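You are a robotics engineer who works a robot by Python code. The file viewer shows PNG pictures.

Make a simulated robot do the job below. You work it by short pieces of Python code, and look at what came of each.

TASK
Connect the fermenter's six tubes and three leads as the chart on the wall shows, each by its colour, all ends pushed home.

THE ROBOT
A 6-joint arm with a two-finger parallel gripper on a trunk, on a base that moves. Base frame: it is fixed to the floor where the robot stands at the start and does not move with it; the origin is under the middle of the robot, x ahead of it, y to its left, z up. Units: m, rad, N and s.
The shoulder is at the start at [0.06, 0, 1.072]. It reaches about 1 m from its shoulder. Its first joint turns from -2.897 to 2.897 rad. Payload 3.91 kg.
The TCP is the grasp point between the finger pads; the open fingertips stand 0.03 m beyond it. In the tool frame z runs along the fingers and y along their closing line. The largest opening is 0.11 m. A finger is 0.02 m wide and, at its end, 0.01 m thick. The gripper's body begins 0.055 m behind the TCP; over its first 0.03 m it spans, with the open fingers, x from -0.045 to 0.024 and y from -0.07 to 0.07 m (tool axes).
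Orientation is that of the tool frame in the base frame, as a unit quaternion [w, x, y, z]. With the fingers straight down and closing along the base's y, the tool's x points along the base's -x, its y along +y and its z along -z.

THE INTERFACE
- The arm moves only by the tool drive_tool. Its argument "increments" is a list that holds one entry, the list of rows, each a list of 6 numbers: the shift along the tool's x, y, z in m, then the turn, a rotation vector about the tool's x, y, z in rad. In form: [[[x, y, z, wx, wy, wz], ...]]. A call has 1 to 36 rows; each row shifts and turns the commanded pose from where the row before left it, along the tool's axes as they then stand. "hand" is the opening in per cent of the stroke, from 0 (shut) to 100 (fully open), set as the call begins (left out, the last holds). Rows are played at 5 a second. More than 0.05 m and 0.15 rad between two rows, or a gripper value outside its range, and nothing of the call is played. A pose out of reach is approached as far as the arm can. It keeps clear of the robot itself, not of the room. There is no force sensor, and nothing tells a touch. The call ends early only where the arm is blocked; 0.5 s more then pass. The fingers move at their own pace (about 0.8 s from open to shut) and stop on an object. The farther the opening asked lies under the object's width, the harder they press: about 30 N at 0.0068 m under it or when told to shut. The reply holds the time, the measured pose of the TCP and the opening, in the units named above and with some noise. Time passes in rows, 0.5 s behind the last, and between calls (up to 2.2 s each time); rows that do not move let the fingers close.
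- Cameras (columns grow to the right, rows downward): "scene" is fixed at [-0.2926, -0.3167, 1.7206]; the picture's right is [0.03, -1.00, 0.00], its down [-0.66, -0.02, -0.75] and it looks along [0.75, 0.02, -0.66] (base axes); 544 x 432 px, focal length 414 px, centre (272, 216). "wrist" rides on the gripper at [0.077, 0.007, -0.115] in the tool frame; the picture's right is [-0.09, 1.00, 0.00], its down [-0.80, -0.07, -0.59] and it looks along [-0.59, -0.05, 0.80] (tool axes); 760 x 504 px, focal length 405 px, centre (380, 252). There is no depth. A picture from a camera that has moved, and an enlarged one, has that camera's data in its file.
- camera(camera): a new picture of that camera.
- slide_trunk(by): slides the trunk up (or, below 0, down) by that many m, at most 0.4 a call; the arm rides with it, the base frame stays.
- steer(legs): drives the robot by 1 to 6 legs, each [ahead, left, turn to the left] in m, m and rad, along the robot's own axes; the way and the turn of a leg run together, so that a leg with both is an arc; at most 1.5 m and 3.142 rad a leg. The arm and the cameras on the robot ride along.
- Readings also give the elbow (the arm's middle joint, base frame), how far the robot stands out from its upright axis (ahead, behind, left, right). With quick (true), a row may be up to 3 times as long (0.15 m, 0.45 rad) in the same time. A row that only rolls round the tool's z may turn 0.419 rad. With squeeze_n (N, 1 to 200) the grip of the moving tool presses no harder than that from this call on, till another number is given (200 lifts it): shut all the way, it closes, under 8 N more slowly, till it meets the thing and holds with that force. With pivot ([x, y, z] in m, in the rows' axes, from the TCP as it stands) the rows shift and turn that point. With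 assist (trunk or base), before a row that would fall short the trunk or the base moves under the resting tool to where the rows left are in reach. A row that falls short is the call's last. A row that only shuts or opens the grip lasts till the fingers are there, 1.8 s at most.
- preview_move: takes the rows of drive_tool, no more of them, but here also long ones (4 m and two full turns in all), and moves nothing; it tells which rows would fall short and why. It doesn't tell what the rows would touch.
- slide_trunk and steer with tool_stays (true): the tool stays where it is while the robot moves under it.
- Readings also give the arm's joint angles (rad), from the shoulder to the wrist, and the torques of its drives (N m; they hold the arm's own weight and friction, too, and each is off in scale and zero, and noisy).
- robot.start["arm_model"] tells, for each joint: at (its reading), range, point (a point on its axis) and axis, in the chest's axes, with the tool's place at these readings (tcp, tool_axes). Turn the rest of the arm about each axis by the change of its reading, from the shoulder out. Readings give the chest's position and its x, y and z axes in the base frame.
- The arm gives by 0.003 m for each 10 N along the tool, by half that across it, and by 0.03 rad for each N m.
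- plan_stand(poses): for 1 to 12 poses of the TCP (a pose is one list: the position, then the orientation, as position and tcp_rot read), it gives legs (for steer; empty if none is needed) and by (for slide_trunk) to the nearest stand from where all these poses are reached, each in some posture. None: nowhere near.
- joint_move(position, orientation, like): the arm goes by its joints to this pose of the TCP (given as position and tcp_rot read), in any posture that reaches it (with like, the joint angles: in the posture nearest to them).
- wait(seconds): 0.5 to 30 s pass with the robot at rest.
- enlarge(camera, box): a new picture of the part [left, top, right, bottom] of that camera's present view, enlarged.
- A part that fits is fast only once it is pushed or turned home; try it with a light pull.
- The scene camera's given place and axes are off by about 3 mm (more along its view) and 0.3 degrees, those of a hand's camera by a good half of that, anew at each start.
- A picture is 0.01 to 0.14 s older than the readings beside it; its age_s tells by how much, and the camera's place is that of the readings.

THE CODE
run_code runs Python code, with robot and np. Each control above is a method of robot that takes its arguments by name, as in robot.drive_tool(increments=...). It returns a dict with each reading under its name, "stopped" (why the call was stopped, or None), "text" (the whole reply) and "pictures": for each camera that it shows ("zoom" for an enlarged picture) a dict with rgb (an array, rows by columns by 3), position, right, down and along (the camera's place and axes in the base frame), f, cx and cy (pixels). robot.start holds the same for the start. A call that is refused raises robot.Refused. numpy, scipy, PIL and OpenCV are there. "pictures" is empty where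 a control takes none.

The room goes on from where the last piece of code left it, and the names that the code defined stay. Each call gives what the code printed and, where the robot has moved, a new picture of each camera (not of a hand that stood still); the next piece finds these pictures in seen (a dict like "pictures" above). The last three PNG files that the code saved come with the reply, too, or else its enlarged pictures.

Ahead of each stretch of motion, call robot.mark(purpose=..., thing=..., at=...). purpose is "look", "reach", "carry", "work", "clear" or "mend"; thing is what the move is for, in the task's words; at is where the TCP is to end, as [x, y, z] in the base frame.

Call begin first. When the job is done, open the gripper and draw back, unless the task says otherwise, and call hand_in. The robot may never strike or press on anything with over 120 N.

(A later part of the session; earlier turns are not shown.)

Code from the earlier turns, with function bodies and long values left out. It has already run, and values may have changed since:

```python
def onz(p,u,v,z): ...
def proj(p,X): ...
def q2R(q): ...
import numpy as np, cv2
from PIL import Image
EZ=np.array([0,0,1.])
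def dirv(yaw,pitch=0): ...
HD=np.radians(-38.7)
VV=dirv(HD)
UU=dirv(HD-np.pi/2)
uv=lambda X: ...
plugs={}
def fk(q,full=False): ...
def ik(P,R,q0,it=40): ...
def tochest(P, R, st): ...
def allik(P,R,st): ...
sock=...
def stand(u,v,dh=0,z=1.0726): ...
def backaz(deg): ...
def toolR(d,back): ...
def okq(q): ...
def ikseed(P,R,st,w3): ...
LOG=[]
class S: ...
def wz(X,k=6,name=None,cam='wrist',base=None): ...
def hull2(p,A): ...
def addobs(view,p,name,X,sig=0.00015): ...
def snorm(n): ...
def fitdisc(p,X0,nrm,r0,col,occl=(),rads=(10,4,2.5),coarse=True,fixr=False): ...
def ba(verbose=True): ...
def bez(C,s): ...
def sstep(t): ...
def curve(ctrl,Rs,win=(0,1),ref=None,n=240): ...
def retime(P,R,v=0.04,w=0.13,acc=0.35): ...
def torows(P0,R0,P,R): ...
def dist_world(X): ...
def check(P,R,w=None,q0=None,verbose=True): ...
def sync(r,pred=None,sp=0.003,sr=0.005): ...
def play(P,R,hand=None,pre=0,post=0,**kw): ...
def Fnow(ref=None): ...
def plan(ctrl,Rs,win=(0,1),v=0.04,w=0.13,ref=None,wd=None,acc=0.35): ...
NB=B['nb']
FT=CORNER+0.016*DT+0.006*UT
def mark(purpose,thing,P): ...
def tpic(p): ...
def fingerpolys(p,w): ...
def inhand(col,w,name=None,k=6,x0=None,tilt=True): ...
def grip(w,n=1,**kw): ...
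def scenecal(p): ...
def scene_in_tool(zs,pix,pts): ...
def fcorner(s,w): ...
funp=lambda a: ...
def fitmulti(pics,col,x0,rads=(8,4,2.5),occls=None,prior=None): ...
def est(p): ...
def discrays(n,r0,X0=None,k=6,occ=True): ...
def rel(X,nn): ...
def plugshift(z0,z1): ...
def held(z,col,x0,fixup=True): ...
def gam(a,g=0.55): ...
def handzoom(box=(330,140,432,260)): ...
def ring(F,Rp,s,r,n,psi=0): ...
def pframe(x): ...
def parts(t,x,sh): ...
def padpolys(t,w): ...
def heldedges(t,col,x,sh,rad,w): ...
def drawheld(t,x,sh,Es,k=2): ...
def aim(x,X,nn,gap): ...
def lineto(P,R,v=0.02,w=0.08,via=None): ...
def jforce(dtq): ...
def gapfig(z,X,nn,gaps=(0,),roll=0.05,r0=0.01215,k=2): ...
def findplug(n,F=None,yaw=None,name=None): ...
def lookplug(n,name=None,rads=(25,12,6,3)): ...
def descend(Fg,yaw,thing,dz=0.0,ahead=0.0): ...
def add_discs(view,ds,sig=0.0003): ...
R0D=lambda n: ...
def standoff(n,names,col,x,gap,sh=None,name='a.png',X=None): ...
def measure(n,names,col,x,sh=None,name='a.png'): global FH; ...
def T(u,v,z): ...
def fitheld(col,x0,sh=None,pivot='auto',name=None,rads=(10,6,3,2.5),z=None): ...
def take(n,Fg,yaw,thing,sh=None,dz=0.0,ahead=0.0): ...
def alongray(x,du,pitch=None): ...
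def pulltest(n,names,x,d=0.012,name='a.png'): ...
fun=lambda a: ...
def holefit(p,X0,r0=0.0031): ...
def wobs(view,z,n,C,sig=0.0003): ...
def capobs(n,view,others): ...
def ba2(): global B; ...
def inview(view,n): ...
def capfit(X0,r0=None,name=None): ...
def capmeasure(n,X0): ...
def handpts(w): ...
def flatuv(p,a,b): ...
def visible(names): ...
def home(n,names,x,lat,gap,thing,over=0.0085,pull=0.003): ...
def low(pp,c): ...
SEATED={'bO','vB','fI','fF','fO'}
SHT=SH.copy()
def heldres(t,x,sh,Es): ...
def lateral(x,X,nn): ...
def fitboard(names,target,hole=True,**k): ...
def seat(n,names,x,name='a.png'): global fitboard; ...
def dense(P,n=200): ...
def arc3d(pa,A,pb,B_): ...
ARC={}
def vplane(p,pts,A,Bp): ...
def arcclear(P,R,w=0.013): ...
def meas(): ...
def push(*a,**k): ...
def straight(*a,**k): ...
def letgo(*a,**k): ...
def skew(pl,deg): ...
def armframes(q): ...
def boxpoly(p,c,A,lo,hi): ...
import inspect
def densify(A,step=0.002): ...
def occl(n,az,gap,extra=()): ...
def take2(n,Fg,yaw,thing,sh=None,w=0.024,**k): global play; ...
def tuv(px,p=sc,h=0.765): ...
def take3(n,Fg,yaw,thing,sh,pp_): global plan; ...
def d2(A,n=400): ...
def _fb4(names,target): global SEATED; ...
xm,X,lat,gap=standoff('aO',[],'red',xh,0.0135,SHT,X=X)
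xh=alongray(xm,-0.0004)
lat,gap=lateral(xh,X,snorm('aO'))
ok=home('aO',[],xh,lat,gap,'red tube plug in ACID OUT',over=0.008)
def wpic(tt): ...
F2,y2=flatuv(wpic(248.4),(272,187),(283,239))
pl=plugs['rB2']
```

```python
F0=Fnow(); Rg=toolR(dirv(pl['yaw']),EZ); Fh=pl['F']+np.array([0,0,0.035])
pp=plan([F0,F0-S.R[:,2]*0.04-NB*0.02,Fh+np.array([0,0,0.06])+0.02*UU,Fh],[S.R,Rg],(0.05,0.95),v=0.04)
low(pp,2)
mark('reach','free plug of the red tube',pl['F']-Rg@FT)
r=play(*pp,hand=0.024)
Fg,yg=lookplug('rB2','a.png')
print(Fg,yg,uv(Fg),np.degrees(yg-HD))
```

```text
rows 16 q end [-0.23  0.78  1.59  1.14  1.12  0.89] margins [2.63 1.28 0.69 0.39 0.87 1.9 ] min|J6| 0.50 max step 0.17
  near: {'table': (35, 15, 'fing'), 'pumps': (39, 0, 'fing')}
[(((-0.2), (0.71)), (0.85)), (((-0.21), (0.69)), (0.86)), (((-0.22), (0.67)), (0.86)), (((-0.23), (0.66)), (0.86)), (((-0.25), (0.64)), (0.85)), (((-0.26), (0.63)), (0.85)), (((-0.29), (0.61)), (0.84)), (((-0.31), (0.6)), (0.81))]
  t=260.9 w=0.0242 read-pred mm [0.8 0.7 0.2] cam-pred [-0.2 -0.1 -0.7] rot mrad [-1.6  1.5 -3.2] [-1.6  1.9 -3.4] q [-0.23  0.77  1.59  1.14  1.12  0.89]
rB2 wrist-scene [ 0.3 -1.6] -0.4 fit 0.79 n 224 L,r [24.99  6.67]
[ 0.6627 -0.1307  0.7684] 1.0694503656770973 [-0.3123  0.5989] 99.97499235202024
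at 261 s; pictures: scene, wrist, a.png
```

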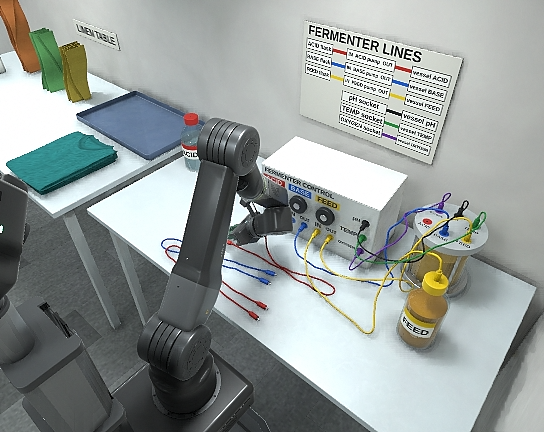

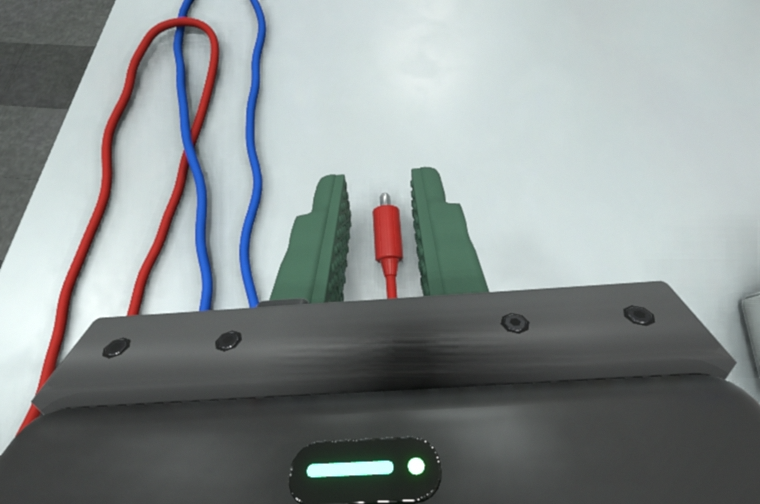

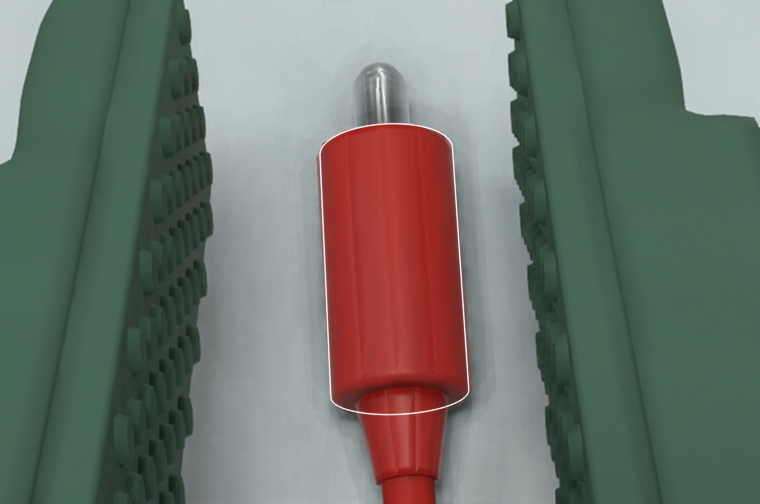

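```python
xg=take('rB2',Fg,yg,'free plug of the red tube',SHT)
print(xg)
z=robot.enlarge(camera='scene',box=[375,185,485,272])['pictures']['zoom']; zl=z
Image.fromarray(cv2.resize(z['rgb'],None,fx=2,fy=2,interpolation=cv2.INTER_CUBIC)).save('b.png')
z=robot.enlarge(camera='scene',box=[255,215,405,334])['pictures']['zoom']; zs=z
Image.fromarray(cv2.resize(z['rgb'],None,fx=1.6,fy=1.6,interpolation=cv2.INTER_CUBIC)).save('c.png')
```

```text
rows 4 q end [-0.22  0.86  1.59  1.18  1.08  0.81] margins [2.63 1.2  1.06 1.68 0.9  2.13] min|J6| 1.08 max step 0.03
  near: {'table': (0, 3, 'fing'), 'pumps': (36, 3, 'arm')}
  t=262.2 w=0.0242 read-pred mm [ 1.2 -0.4  1.3] cam-pred [ 0.  -1.   0.6] rot mrad [-0.8  2.   2.8] [-0.4  0.4  3.8] q [-0.22  0.85  1.58  1.17  1.09  0.82]
  down at [ 0.663  -0.1311  0.7689] tq [  0.22 -20.06  -4.74   0.35   0.62   0.14]
  held: ahead 0.57 side -0.84 up 0.09 yaw -13 pitch 10 roll 1 | tip up 0.18 pivot up -0.11 bias -0.27 res 0.36
  t=262.9 w=0.0119 read-pred mm [ 0.5 -0.4  1.1] cam-pred [-0.5 -1.   0.3] rot mrad [-0.6  1.6  1.7] [-0.   1.1  2.6] q [-0.22  0.85  1.58  1.17  1.09  0.82]
  held: ahead 0.72 side 0.08 up 0.34 yaw -7 pitch -2 roll 20 | tip up 0.32 pivot up 0.39 bias -0.25 res 0.29
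[ 0.0007  0.0001  0.0003 -0.0069 -0.002   0.0195]
at 263 s; pictures: scene, wrist, a.png, b.png, c.png
```

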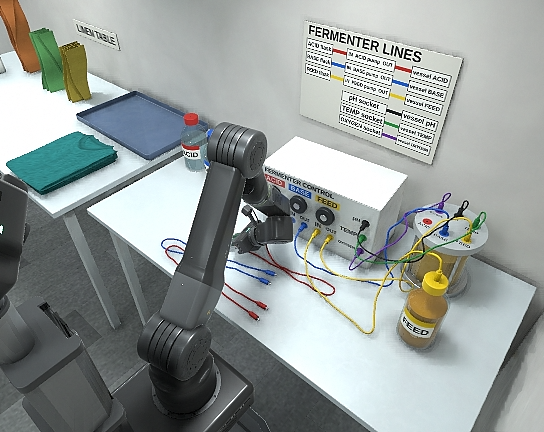

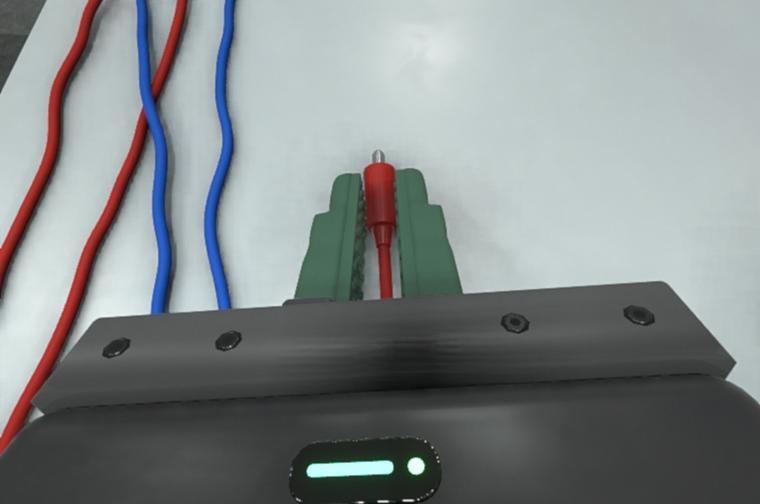

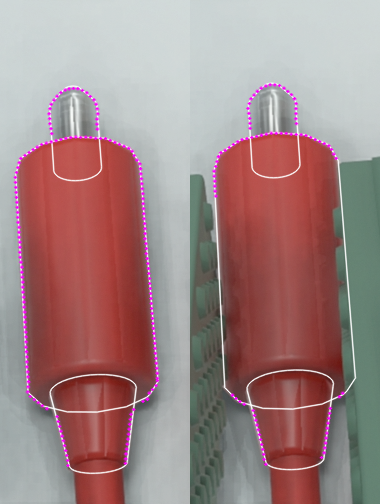

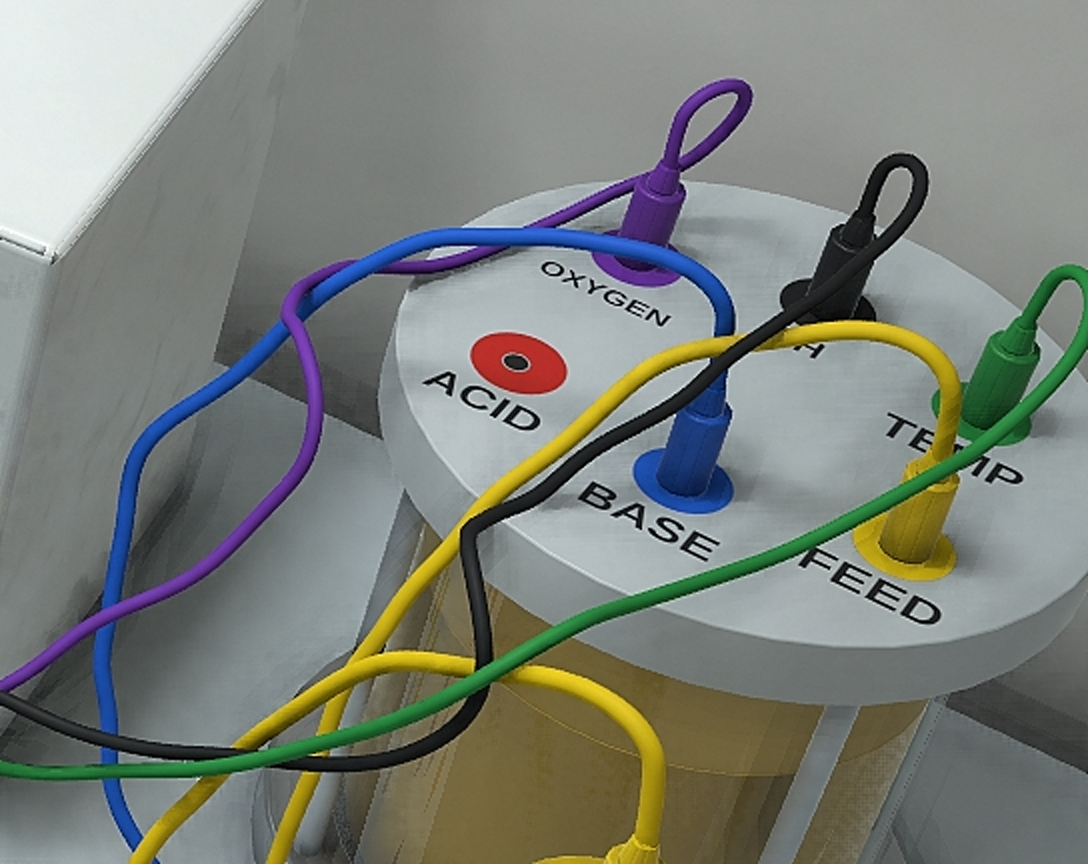

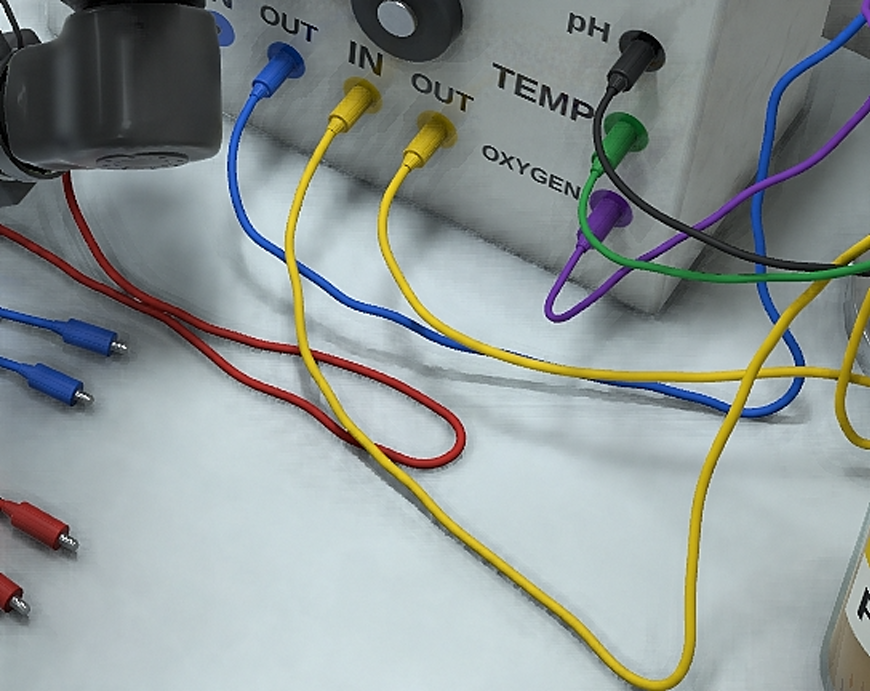

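```python
ps=scenecal(zl)
Bd=densify(ARC['b']); pr=np.array([proj(ps,x)[:2]*2 for x in Bd])
for px in [(720,300),(650,250),(550,235),(440,237),(370,265),(300,305),(240,370),(140,450)]:
    i=np.linalg.norm(pr-px,axis=1).argmin(); print(px,np.round(uv(Bd[i]),3),round(Bd[i][2],3),np.round(pr[i]))
zx=Bd[np.linalg.norm(pr-(300,305),axis=1).argmin()][2]+0.005
vp=[((690,100),1.02),((745,95),1.02),((700,155),1.005),((640,178),1.0),((520,230),0.995),((430,268),0.995),((340,270),zx),((292,305),zx),((315,400),zx-0.02),((290,485),zx-0.04),((200,575),zx-0.07),((100,620),zx-0.1)]
ARC['v']=np.array([sock['vO']+EZ*0.035]+[onz(ps,p[0]/2,p[1]/2,h) for p,h in vp])
print(np.round([np.r_[uv(x),x[2]] for x in ARC['v']],3))
for az in (-200,-180,-165,-150,-135,-120,-105,-90,-75,-60):
    Rv=toolR(-EZ,backaz(az)); P=sock['vA']-Rv@FT
    print(az); check([P,P+np.array([0,0,0.06])],[Rv,Rv],0.028,np.array([0.2,0.8,0.9,-0.3,1.1,0.6])); print({k:(v[0],v[2]) for k,v in arcclear([P,P+np.array([0,0,0.02])],[Rv,Rv],0.013).items() if v[0]<30},[tuple(int(v) for v in occl('vA',az,g)) for g in (0.07,0.05,0.0135,0.0)])
```

```text
(720, 300) [0.256 0.862] 1.023 [716. 302.]
(650, 250) [0.238 0.856] 1.035 [651. 250.]
(550, 235) [0.214 0.847] 1.032 [546. 233.]
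(440, 237) [0.191 0.84 ] 1.024 [443. 236.]
(370, 265) [0.175 0.834] 1.01 [367. 260.]
(300, 305) [0.163 0.83 ] 0.99 [301. 306.]
(240, 370) [0.152 0.826] 0.965 [239. 365.]
(140, 450) [0.136 0.82 ] 0.925 [149. 454.]
[[0.217 0.945 0.996]
 [0.216 0.943 1.02 ]
 [0.226 0.954 1.02 ]
 [0.223 0.942 1.005]
 [0.213 0.928 1.   ]
 [0.196 0.892 0.995]
 [0.184 0.861 0.995]
 [0.166 0.844 0.995]
 [0.163 0.823 0.995]
 [0.178 0.815 0.975]
 [0.182 0.802 0.955]
 [0.17  0.786 0.925]
 [0.147 0.783 0.895]]
-200
rows 2 q end [ 0.09  1.24  0.01 -0.65  1.98  1.59] margins [ 2.77  0.82 -0.02  2.21  0.03  1.26] min|J6| 1.78 max step 1.14
  near: {'unit': (24, 0, 'cam'), 'vessel': (5, 0, 'fing')}
{'b': (22, 'fing'), 'v': (-12, 'fing')} [(9, 231), (12, 59), (19, -3), (22, 10)]
-180
rows 2 q end [ 0.09  0.97  0.54 -0.61  1.57  1.47] margins [2.78 1.08 0.51 2.25 0.44 1.44] min|J6| 1.44 max step 0.96
  near: {'unit': (24, 0, 'cam'), 'vessel': (5, 0, 'fing')}
{'b': (15, 'fing'), 'v': (-12, 'fing')} [(8, 54), (11, 38), (18, -2), (21, 10)]
-165
rows 2 q end [ 0.1   0.86  0.75 -0.59  1.34  1.29] margins [2.76 1.17 0.71 2.25 0.67 1.62] min|J6| 1.21 max step 0.78
  near: {'unit': (24, 0, 'cam'), 'vessel': (5, 0, 'fing')}
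{'b': (10, 'fing'), 'v': (-12, 'fing')} [(5, 40), (9, 33), (16, -1), (19, 8)]
-150
rows 2 q end [ 0.12  0.78  0.89 -0.53  1.14  1.07] margins [2.74 1.25 0.85 2.29 0.87 1.85] min|J6| 1.01 max step 0.56
  near: {'unit': (24, 0, 'cam'), 'vessel': (5, 0, 'fing')}
{'b': (1, 'fing'), 'v': (-12, 'fing')} [(0, 35), (4, 31), (9, 1), (13, 5)]
-135
rows 2 q end [ 0.16  0.72  0.97 -0.42  0.98  0.78] margins [2.7  1.3  0.94 2.39 1.03 2.14] min|J6| 0.84 max step 0.26
  near: {'unit': (26, 0, 'cam'), 'vessel': (5, 0, 'fing')}
{'b': (-8, 'fing'), 'v': (-12, 'fing')} [(1, 32), (0, 25), (0, 5), (-4, 0)]
-120
rows 2 q end [ 0.2   0.68  1.   -0.23  0.89  0.41] margins [2.66 1.34 0.96 2.59 1.12 2.54] min|J6| 0.74 max step 0.36
  near: {'unit': (34, 0, 'body'), 'vessel': (5, 0, 'fing')}
{'b': (-12, 'fing'), 'v': (-10, 'fing')} [(-3, 30), (1, 17), (8, 0), (11, 7)]
-105
rows 2 q end [ 0.26  0.67  0.97 -0.    0.89 -0.  ] margins [2.6  1.35 0.94 2.86 1.12 3.  ] min|J6| 0.74 max step 0.60
  near: {'unit': (41, 0, 'body'), 'vessel': (5, 0, 'fing')}
{'b': (-12, 'fing'), 'y': (20, 'body'), 'k': (21, 'body'), 'v': (-5, 'fing')} [(14, 28), (20, 10), (27, 17), (29, 22)]
-90
rows 2 q end [ 0.32  0.69  0.9   0.22  0.98 -0.4 ] margins [2.54 1.33 0.87 2.61 1.03 2.56] min|J6| 0.84 max step 1.04
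  near: {'vessel': (5, 0, 'fing')}
{'b': (-12, 'fing'), 'y': (10, 'body'), 'k': (3, 'body'), 'v': (-4, 'fing')} [(28, 25), (30, 6), (34, 20), (35, 26)]
-75
rows 2 q end [ 0.38  0.74  0.8   0.39  1.13 -0.73] margins [2.48 1.29 0.76 2.44 0.88 2.21] min|J6| 1.00 max step 1.39
  near: {'vessel': (5, 0, 'fing')}
{'b': (-12, 'fing'), 'y': (2, 'body'), 'k': (-3, 'body'), 'k2': (28, 'cam'), 'g': (14, 'cam'), 'v': (-2, 'fing')} [(32, 23), (29, 3), (22, 26), (19, 23)]
-60
rows 2 q end [ 0.43  0.81  0.66  0.5   1.32 -0.99] margins [2.43 1.22 0.62 2.34 0.68 1.94] min|J6| 1.20 max step 1.66
  near: {'vessel': (5, 0, 'fing')}
{'b': (-12, 'fing'), 'y': (-5, 'body'), 'k': (-9, 'cam'), 'g': (-6, 'cam'), 'v': (-1, 'fing')} [(17, 22), (11, 1), (-2, 11), (-4, -1)]
at 263 s; pictures: none, as the robot has not moved
```

```python
views=[(196.2,[(507,150),(525,90),(540,45),(553,0)]),(198.9,[(520,175),(550,120),(575,60),(595,0)]),(235.3,[(703,80),(730,45),(760,15)]),(238.3,[(688,155),(720,115),(760,75)]),(240.7,[(593,100),(612,65),(640,35),(690,0)])]
Sv=[(640,178),(580,205),(520,230),(470,255),(430,268),(385,267)]
for sp in Sv:
    hs=np.linspace(0.963,1.03,135); Xs=np.array([onz(ps,sp[0]/2,sp[1]/2,h) for h in hs]); o=[]
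    for tt,W in views:
        pw=wpic(tt); Wd=d2(np.array(W,float)); pr=np.array([proj(pw,x)[:2] for x in Xs]); D=np.linalg.norm(pr[:,None]-Wd[None],axis=2).min(1); i=D.argmin()
        o.append((round(hs[i],3),round(D[i],1)))
    print(sp,[(float(a),float(b)) for a,b in o])
```

```text
(640, 178) [(0.982, 0.2), (0.987, 0.1), (0.998, 58.7), (0.981, 18.9), (0.981, 3.7)]
(580, 205) [(0.978, 0.1), (0.974, 0.2), (0.972, 2.7), (0.968, 0.0), (0.963, 3.3)]
(520, 230) [(0.976, 8.8), (0.971, 0.2), (0.963, 2.1), (0.963, 6.3), (0.973, 0.0)]
(470, 255) [(0.963, 90.9), (0.963, 37.4), (0.963, 69.1), (0.963, 95.3), (0.963, 17.5)]
(430, 268) [(0.963, 173.9), (0.963, 120.8), (0.963, 155.9), (0.963, 184.8), (0.963, 50.7)]
(385, 267) [(0.963, 282.9), (0.963, 235.9), (0.963, 256.4), (0.963, 290.7), (0.963, 99.5)]
at 263 s; pictures: none, as the robot has not moved
```

```python
vp=[((690,100),1.02),((745,95),1.012),((700,155),0.995),((640,178),0.984),((580,205),0.975),((520,230),0.97),((430,268),0.972),((340,270),0.987),((292,305),zx),((315,400),zx-0.02),((290,485),zx-0.04),((200,575),zx-0.07),((100,620),zx-0.1)]
ARC['v']=np.array([sock['vO']+EZ*0.035]+[onz(ps,p[0]/2,p[1]/2,h) for p,h in vp])
print(np.round([np.r_[uv(x),x[2]] for x in ARC['v']],3))
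for az in (-185,-175,-165,-155):
    Rv=toolR(-EZ,backaz(az)); P=sock['vA']-Rv@FT
    print(az,{k:(v[0],v[2]) for k,v in arcclear([P,P+np.array([0,0,0.02])],[Rv,Rv],0.013).items() if v[0]<30},{k:(v[0],v[2]) for k,v in arcclear([P,P+np.array([0,0,0.02])],[Rv,Rv],0.028).items() if v[0]<30},[tuple(int(v) for v in occl('vA',az,g)) for g in (0.07,0.05,0.0135,0.0)])
Rv=toolR(-EZ,backaz(-172)); Fv=sock['vA']+EZ*0.055
F0=Fnow()
pp=plan([F0,F0+np.array([0,0,0.22])-0.01*VV,T(-0.30,0.60,1.20),T(0.02,0.66,1.20),T(0.19,0.82,1.17),Fv+EZ*0.08,Fv],[S.R,Rv],(0.05,0.8),v=0.046)
low(pp,2); print(arcclear(*pp,0.013))
```

```text
[[0.217 0.945 0.996]
 [0.216 0.943 1.02 ]
 [0.224 0.966 1.012]
 [0.22  0.955 0.995]
 [0.208 0.949 0.984]
 [0.198 0.939 0.975]
 [0.188 0.924 0.97 ]
 [0.176 0.889 0.972]
 [0.163 0.854 0.987]
 [0.163 0.823 0.995]
 [0.178 0.815 0.975]
 [0.182 0.802 0.955]
 [0.17  0.786 0.925]
 [0.147 0.783 0.895]]
-185 {'b': (17, 'fing'), 'v': (11, 'fing')} {'b': (10, 'fing'), 'v': (10, 'fing')} [(17, 59), (15, 41), (8, 29), (5, 15)]
-175 {'b': (13, 'fing'), 'v': (9, 'fing')} {'b': (6, 'fing'), 'v': (7, 'fing')} [(17, 49), (14, 36), (7, 28), (4, 14)]
-165 {'b': (10, 'fing'), 'v': (8, 'fing')} {'b': (3, 'fing'), 'v': (5, 'fing')} [(18, 40), (15, 33), (7, 28), (3, 13)]
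-155 {'b': (4, 'fing'), 'v': (7, 'fing')} {'b': (-3, 'fing'), 'v': (2, 'fing')} [(20, 36), (16, 32), (7, 28), (2, 13)]
rows 22 q end [ 0.09  0.91  0.67 -0.6   1.43  1.39] margins [2.62 1.15 0.57 1.7  0.19 1.33] min|J6| 1.10 max step 0.14
  near: {'table': (17, 0, 'fing'), 'pumps': (40, 0, 'arm')}
[(((-0.31), (0.6)), (0.78)), (((-0.31), (0.6)), (0.86)), (((-0.28), (0.6)), (0.94)), (((-0.24), (0.61)), (1.02)), (((-0.18), (0.64)), (1.08)), (((-0.11), (0.67)), (1.12)), (((-0.03), (0.7)), (1.15)), (((0.06), (0.75)), (1.15)), (((0.13), (0.8)), (1.13)), (((0.19), (0.86)), (1.09)), (((0.21), (0.88)), (1.03))]
{'b': (8, 21, 'fing'), 'y': (43, 21, 'fing'), 'yA': (193, 21, 'body'), 'k': (58, 21, 'fing'), 'k2': (163, 21, 'body'), 'g': (106, 21, 'fing'), 'v': (39, 21, 'fing')}
at 263 s; pictures: scene, wrist
```

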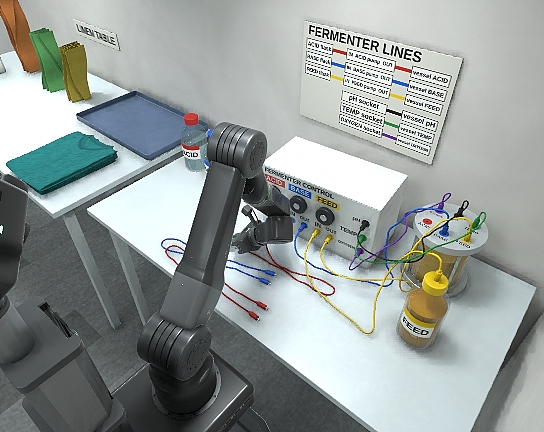

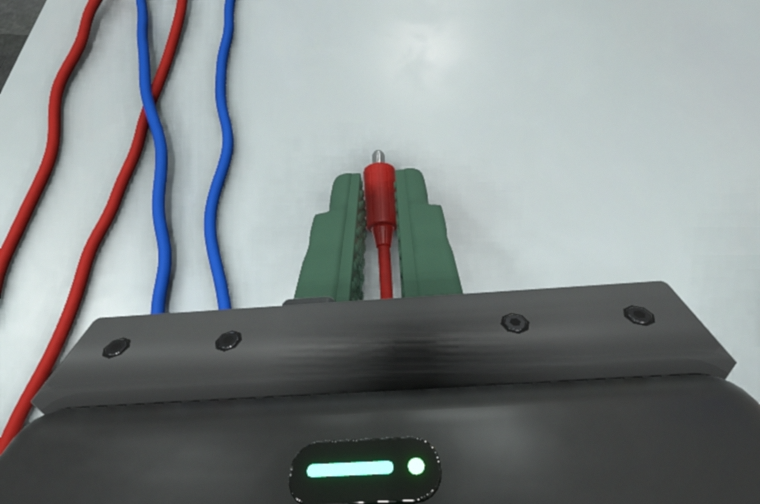

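```python
pp=plan([F0,F0+np.array([0,0,0.25])-0.01*VV,T(-0.34,0.60,1.26),T(0.02,0.66,1.19),T(0.19,0.82,1.17),Fv+EZ*0.08,Fv],[S.R,Rv],(0.05,0.8),v=0.046)
low(pp,3); ac=arcclear(*pp,0.013); print(ac)
mark('carry','red tube plug to the vessel ACID port',pp[0][-1])
r=play(*pp)
xh=fitheld('red',xg,SHT,name='b.png')
FH=pframe(xh)[0]
X,_=fitboard([],'vA'); print(X-sock['vA'])
z=robot.enlarge(camera='scene',box=[255,150,485,333])['pictures']['zoom']; zs=z
Image.fromarray(cv2.resize(z['rgb'],None,fx=2,fy=2,interpolation=cv2.INTER_CUBIC)).save('c.png')
```

```text
rows 23 q end [ 0.09  0.91  0.67 -0.6   1.43  1.39] margins [2.59 1.15 0.57 1.7  0.15 1.29] min|J6| 1.10 max step 0.13
  near: {'table': (17, 0, 'fing'), 'pumps': (40, 0, 'arm')}
[(((-0.31), (0.6)), (0.78)), (((-0.3), (0.6)), (0.9)), (((-0.27), (0.61)), (1.02)), (((-0.18), (0.64)), (1.12)), (((-0.07), (0.69)), (1.16)), (((0.06), (0.76)), (1.15)), (((0.17), (0.83)), (1.11)), (((0.21), (0.88)), (1.03))]
{'b': (8, 22, 'fing'), 'y': (43, 22, 'fing'), 'yA': (193, 22, 'body'), 'k': (58, 22, 'fing'), 'k2': (163, 22, 'body'), 'g': (106, 22, 'fing'), 'v': (39, 22, 'fing')}
  t=268.5 w=0.0119 read-pred mm [ 0.8 -1.1 -0.5] cam-pred [ 1.6 -1.4 -1.6] rot mrad [ 5.8 -1.9  1.6] [ 4.5 -1.6  1.8] q [ 0.09  0.92  0.66 -0.59  1.44  1.38]
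  held: ahead 0.76 side 0.08 up 0.56 yaw 0 pitch 20 roll 37 | tip up 0.74 pivot up 0.14 bias 0.06 res 0.23
  board ['vA', 'vB', 'vO', 'vT'] shift [2.2 1.1 0.6] rot [-1.  1.  1.] rms 0.12
  ring off side -0.12 up 0.62 r 3.57 n 60 res 0.03
[0.0024 0.0017 0.0006]
at 269 s; pictures: scene, wrist, b.png, c.png
```

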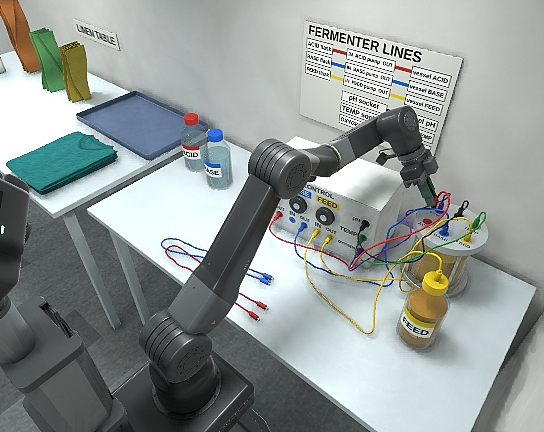

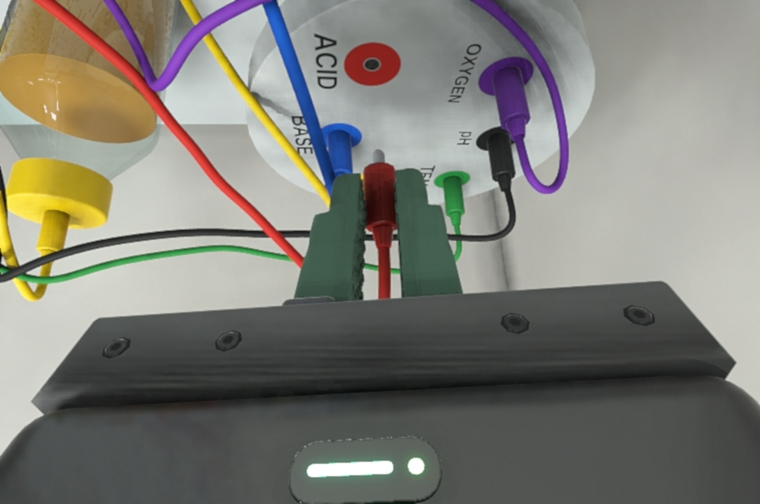

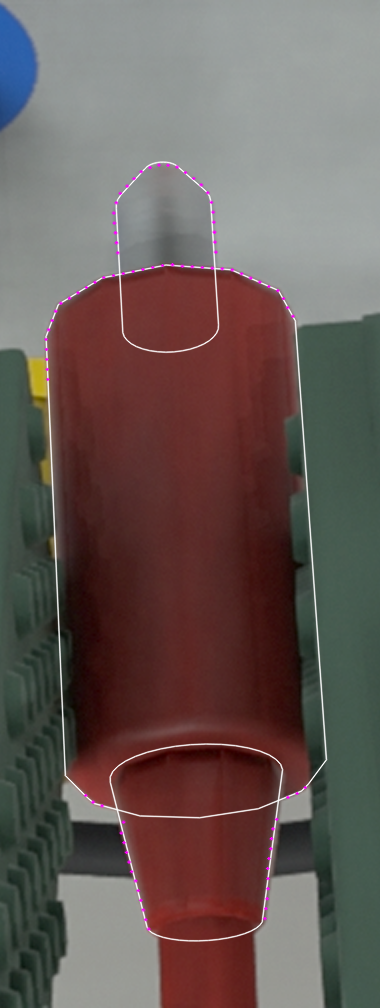

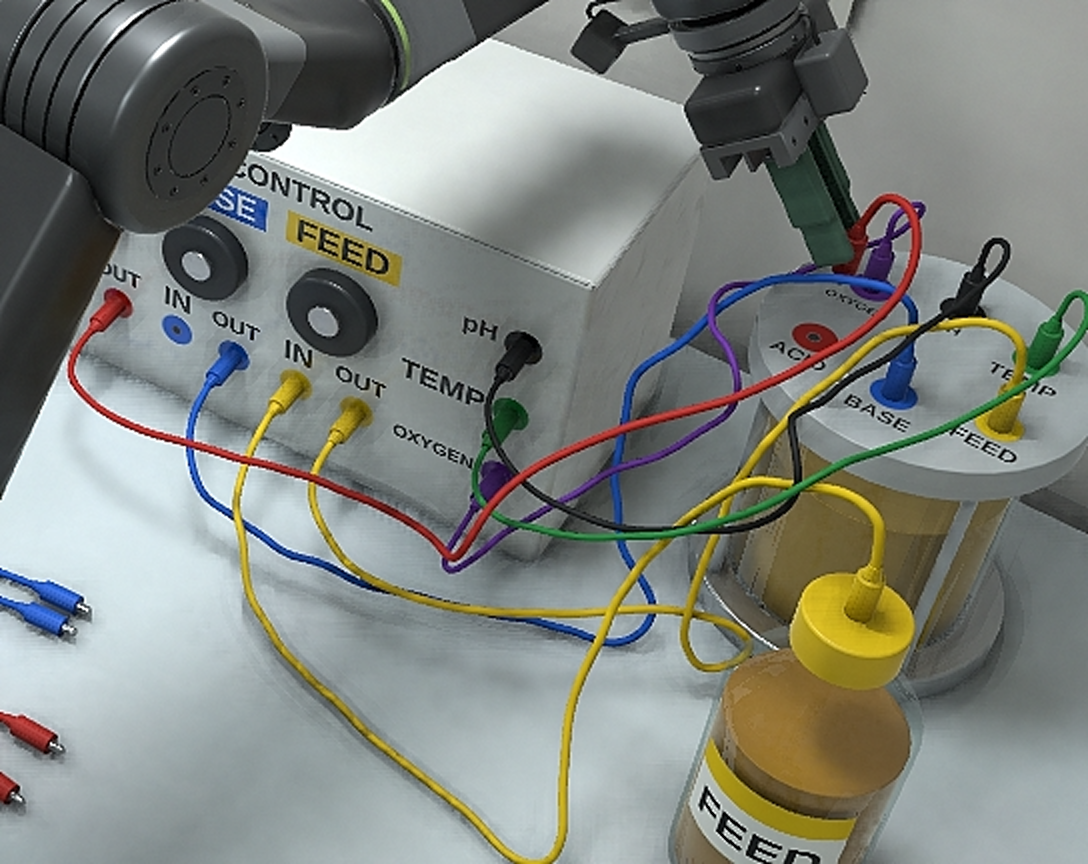

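```python
xh=alongray(xh,-0.0006); FH=pframe(xh)[0]; X0=X.copy()
xm,X,lat,gap=standoff('vA',[],'red',xh,0.0135,SHT,X=X)
print(xm,lat,gap,X-X0)
```

```text
rows 5 q end [ 0.08  0.92  0.77 -0.63  1.34  1.46] margins [2.77 1.14 0.64 2.23 0.58 1.54] min|J6| 1.34 max step 0.04
  near: {'unit': (36, 4, 'cam'), 'vessel': (19, 4, 'fing')}
  t=269.8 w=0.0119 read-pred mm [-1.   0.6 -0.1] cam-pred [-0.9  0.8 -0.1] rot mrad [-2.3  4.9 -2. ] [ 0.8  2.3 -1.7] q [ 0.08  0.92  0.78 -0.63  1.34  1.46]
  held: ahead 0.60 side 0.08 up 0.92 yaw -5 pitch 24 roll 52 | tip up 1.15 pivot up 0.42 bias -0.41 res 0.46
  board ['vA', 'vO', 'vT'] shift [2.8 0.5 0.3] rot [-3.  1.  0.] rms 0.15
  ring off side -0.12 up 0.57 r 3.56 n 46 res 0.02
  tip off: side 1.67 up -1.37  gap 14.24  tilt 7 mrad tq [  0.24 -25.87 -10.07  -1.41  -0.09   0.17]
[ 0.0006  0.0001  0.0009 -0.0048  0.0239  0.0519] [ 0.0007 -0.002   0.    ] 0.01423893302531909 [ 0.0006 -0.0007 -0.0003]
at 270 s; pictures: scene, wrist, a.png
```

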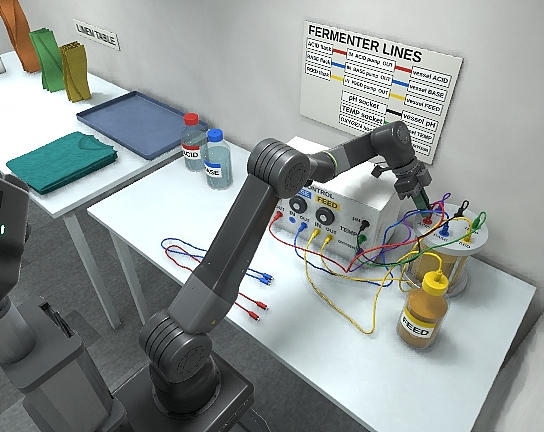

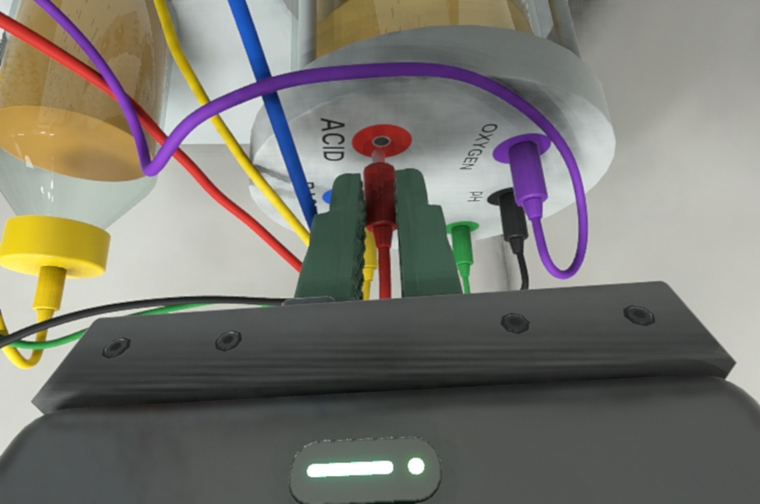

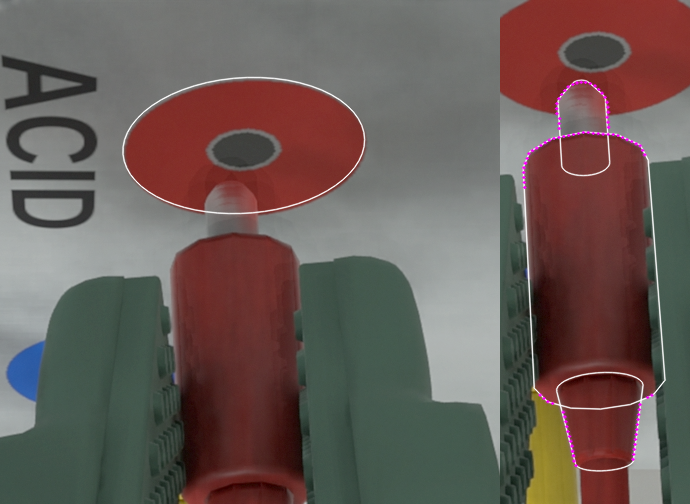

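```python
lat,gap=lateral(xh,X,snorm('vA')); print(xh,lat,gap)
ok=home('vA',[],xh,lat,gap,'red tube plug in the vessel ACID port',over=0.008)
print(ok)
```

```text
[ 0.0011  0.0001 -0.      0.0002  0.0197  0.0367] [ 0.0012 -0.0011  0.    ] 0.013760705951241459
  t=271.5 w=0.0120 read-pred mm [-0.   0.1  8. ] cam-pred [-1.   1.2  7.2] rot mrad [-13.5   5.7  -3.6] [-14.5   5.1  -0.6] q [ 0.08  0.93  0.8  -0.65  1.31  1.5 ]
  board ['vA', 'vO', 'vT'] shift [2.  0.6 0.5] rot [-3.  1. -0.] rms 0.13
  unslipped gap -0.27 side 0.03 up -0.75 | force along 12.5 [  1.4   1.5 -12.5]
  t=272.4 w=0.0121 read-pred mm [  0.5  -0.2 -10.8] cam-pred [  0.4  -0.5 -11.5] rot mrad [22.6 -3.9 -0.6] [21.5 -1.8  1.3] q [ 0.09  0.93  0.79 -0.63  1.32  1.47]
  board ['vA', 'vO', 'vT'] shift [ 2.4  1.  -0.5] rot [-3.  3.  0.] rms 0.14
  unslipped gap -0.13 side -0.04 up -0.72 | force along -5.3 [ 0.2 -2.1  5.3]
  hand moved back -0.4 mm
True
at 272 s; pictures: scene, wrist, a.png
```

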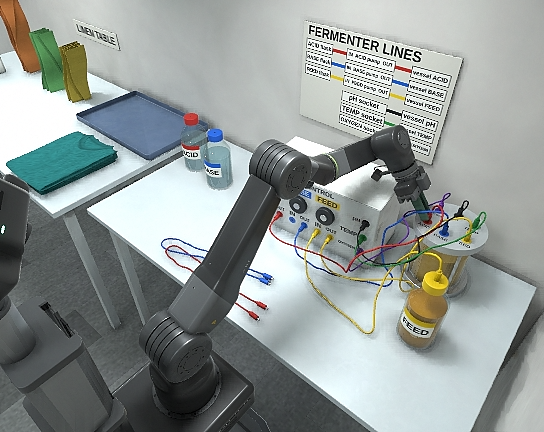

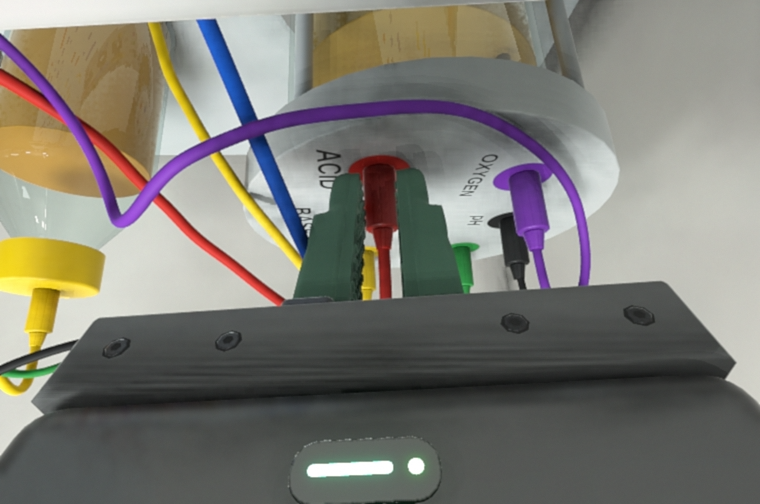

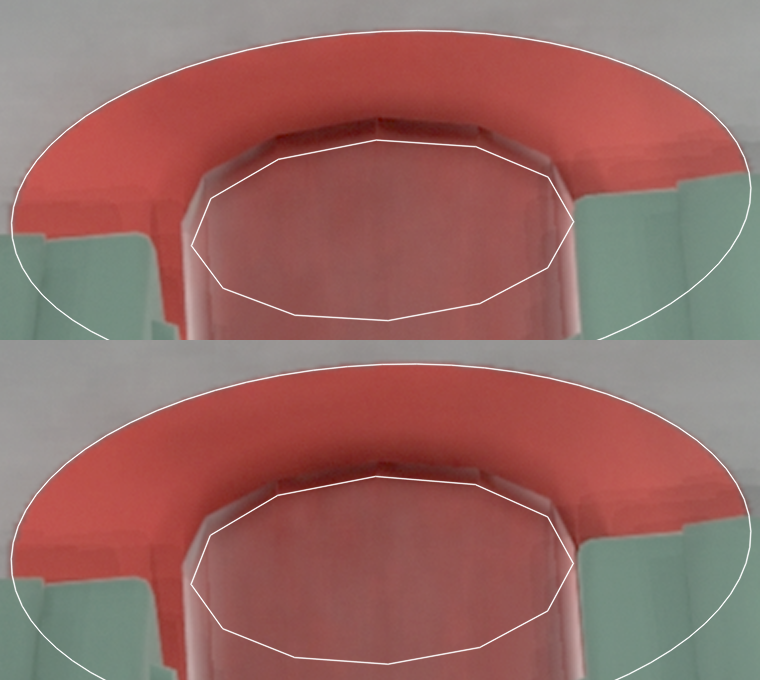

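```python
SEATED.add('vA')
letgo('red tube plug in the vessel ACID port',0.065)
z=robot.enlarge(camera='scene',box=[215,255,305,326])['pictures']['zoom']; zs=z
Image.fromarray(cv2.resize(z['rgb'],None,fx=2,fy=2,interpolation=cv2.INTER_CUBIC)).save('a.png')
z=robot.enlarge(camera='scene',box=[150,100,270,195])['pictures']['zoom']; zf=z
Image.fromarray(cv2.resize(z['rgb'],None,fx=1.5,fy=1.5,interpolation=cv2.INTER_CUBIC)).save('b.png')
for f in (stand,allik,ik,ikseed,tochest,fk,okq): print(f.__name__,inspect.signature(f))
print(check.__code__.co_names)
print(LOG[-1]['stands out'],LOG[-1]['robot x, y, heading'],LOG[-1]['trunk travel left (down, up)'])
```

```text
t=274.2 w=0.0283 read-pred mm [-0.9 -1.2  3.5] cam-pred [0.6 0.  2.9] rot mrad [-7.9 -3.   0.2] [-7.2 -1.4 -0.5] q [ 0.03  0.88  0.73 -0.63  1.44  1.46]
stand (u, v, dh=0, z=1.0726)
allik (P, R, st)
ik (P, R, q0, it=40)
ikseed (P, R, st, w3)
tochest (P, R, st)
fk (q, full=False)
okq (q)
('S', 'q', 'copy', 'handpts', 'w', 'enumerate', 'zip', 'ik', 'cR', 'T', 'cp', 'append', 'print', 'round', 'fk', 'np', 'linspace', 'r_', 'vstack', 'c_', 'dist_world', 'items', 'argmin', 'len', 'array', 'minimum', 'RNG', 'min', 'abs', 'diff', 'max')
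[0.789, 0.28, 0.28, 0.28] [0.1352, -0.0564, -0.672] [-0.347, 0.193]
at 274 s; pictures: scene, wrist, a.png, b.png
```

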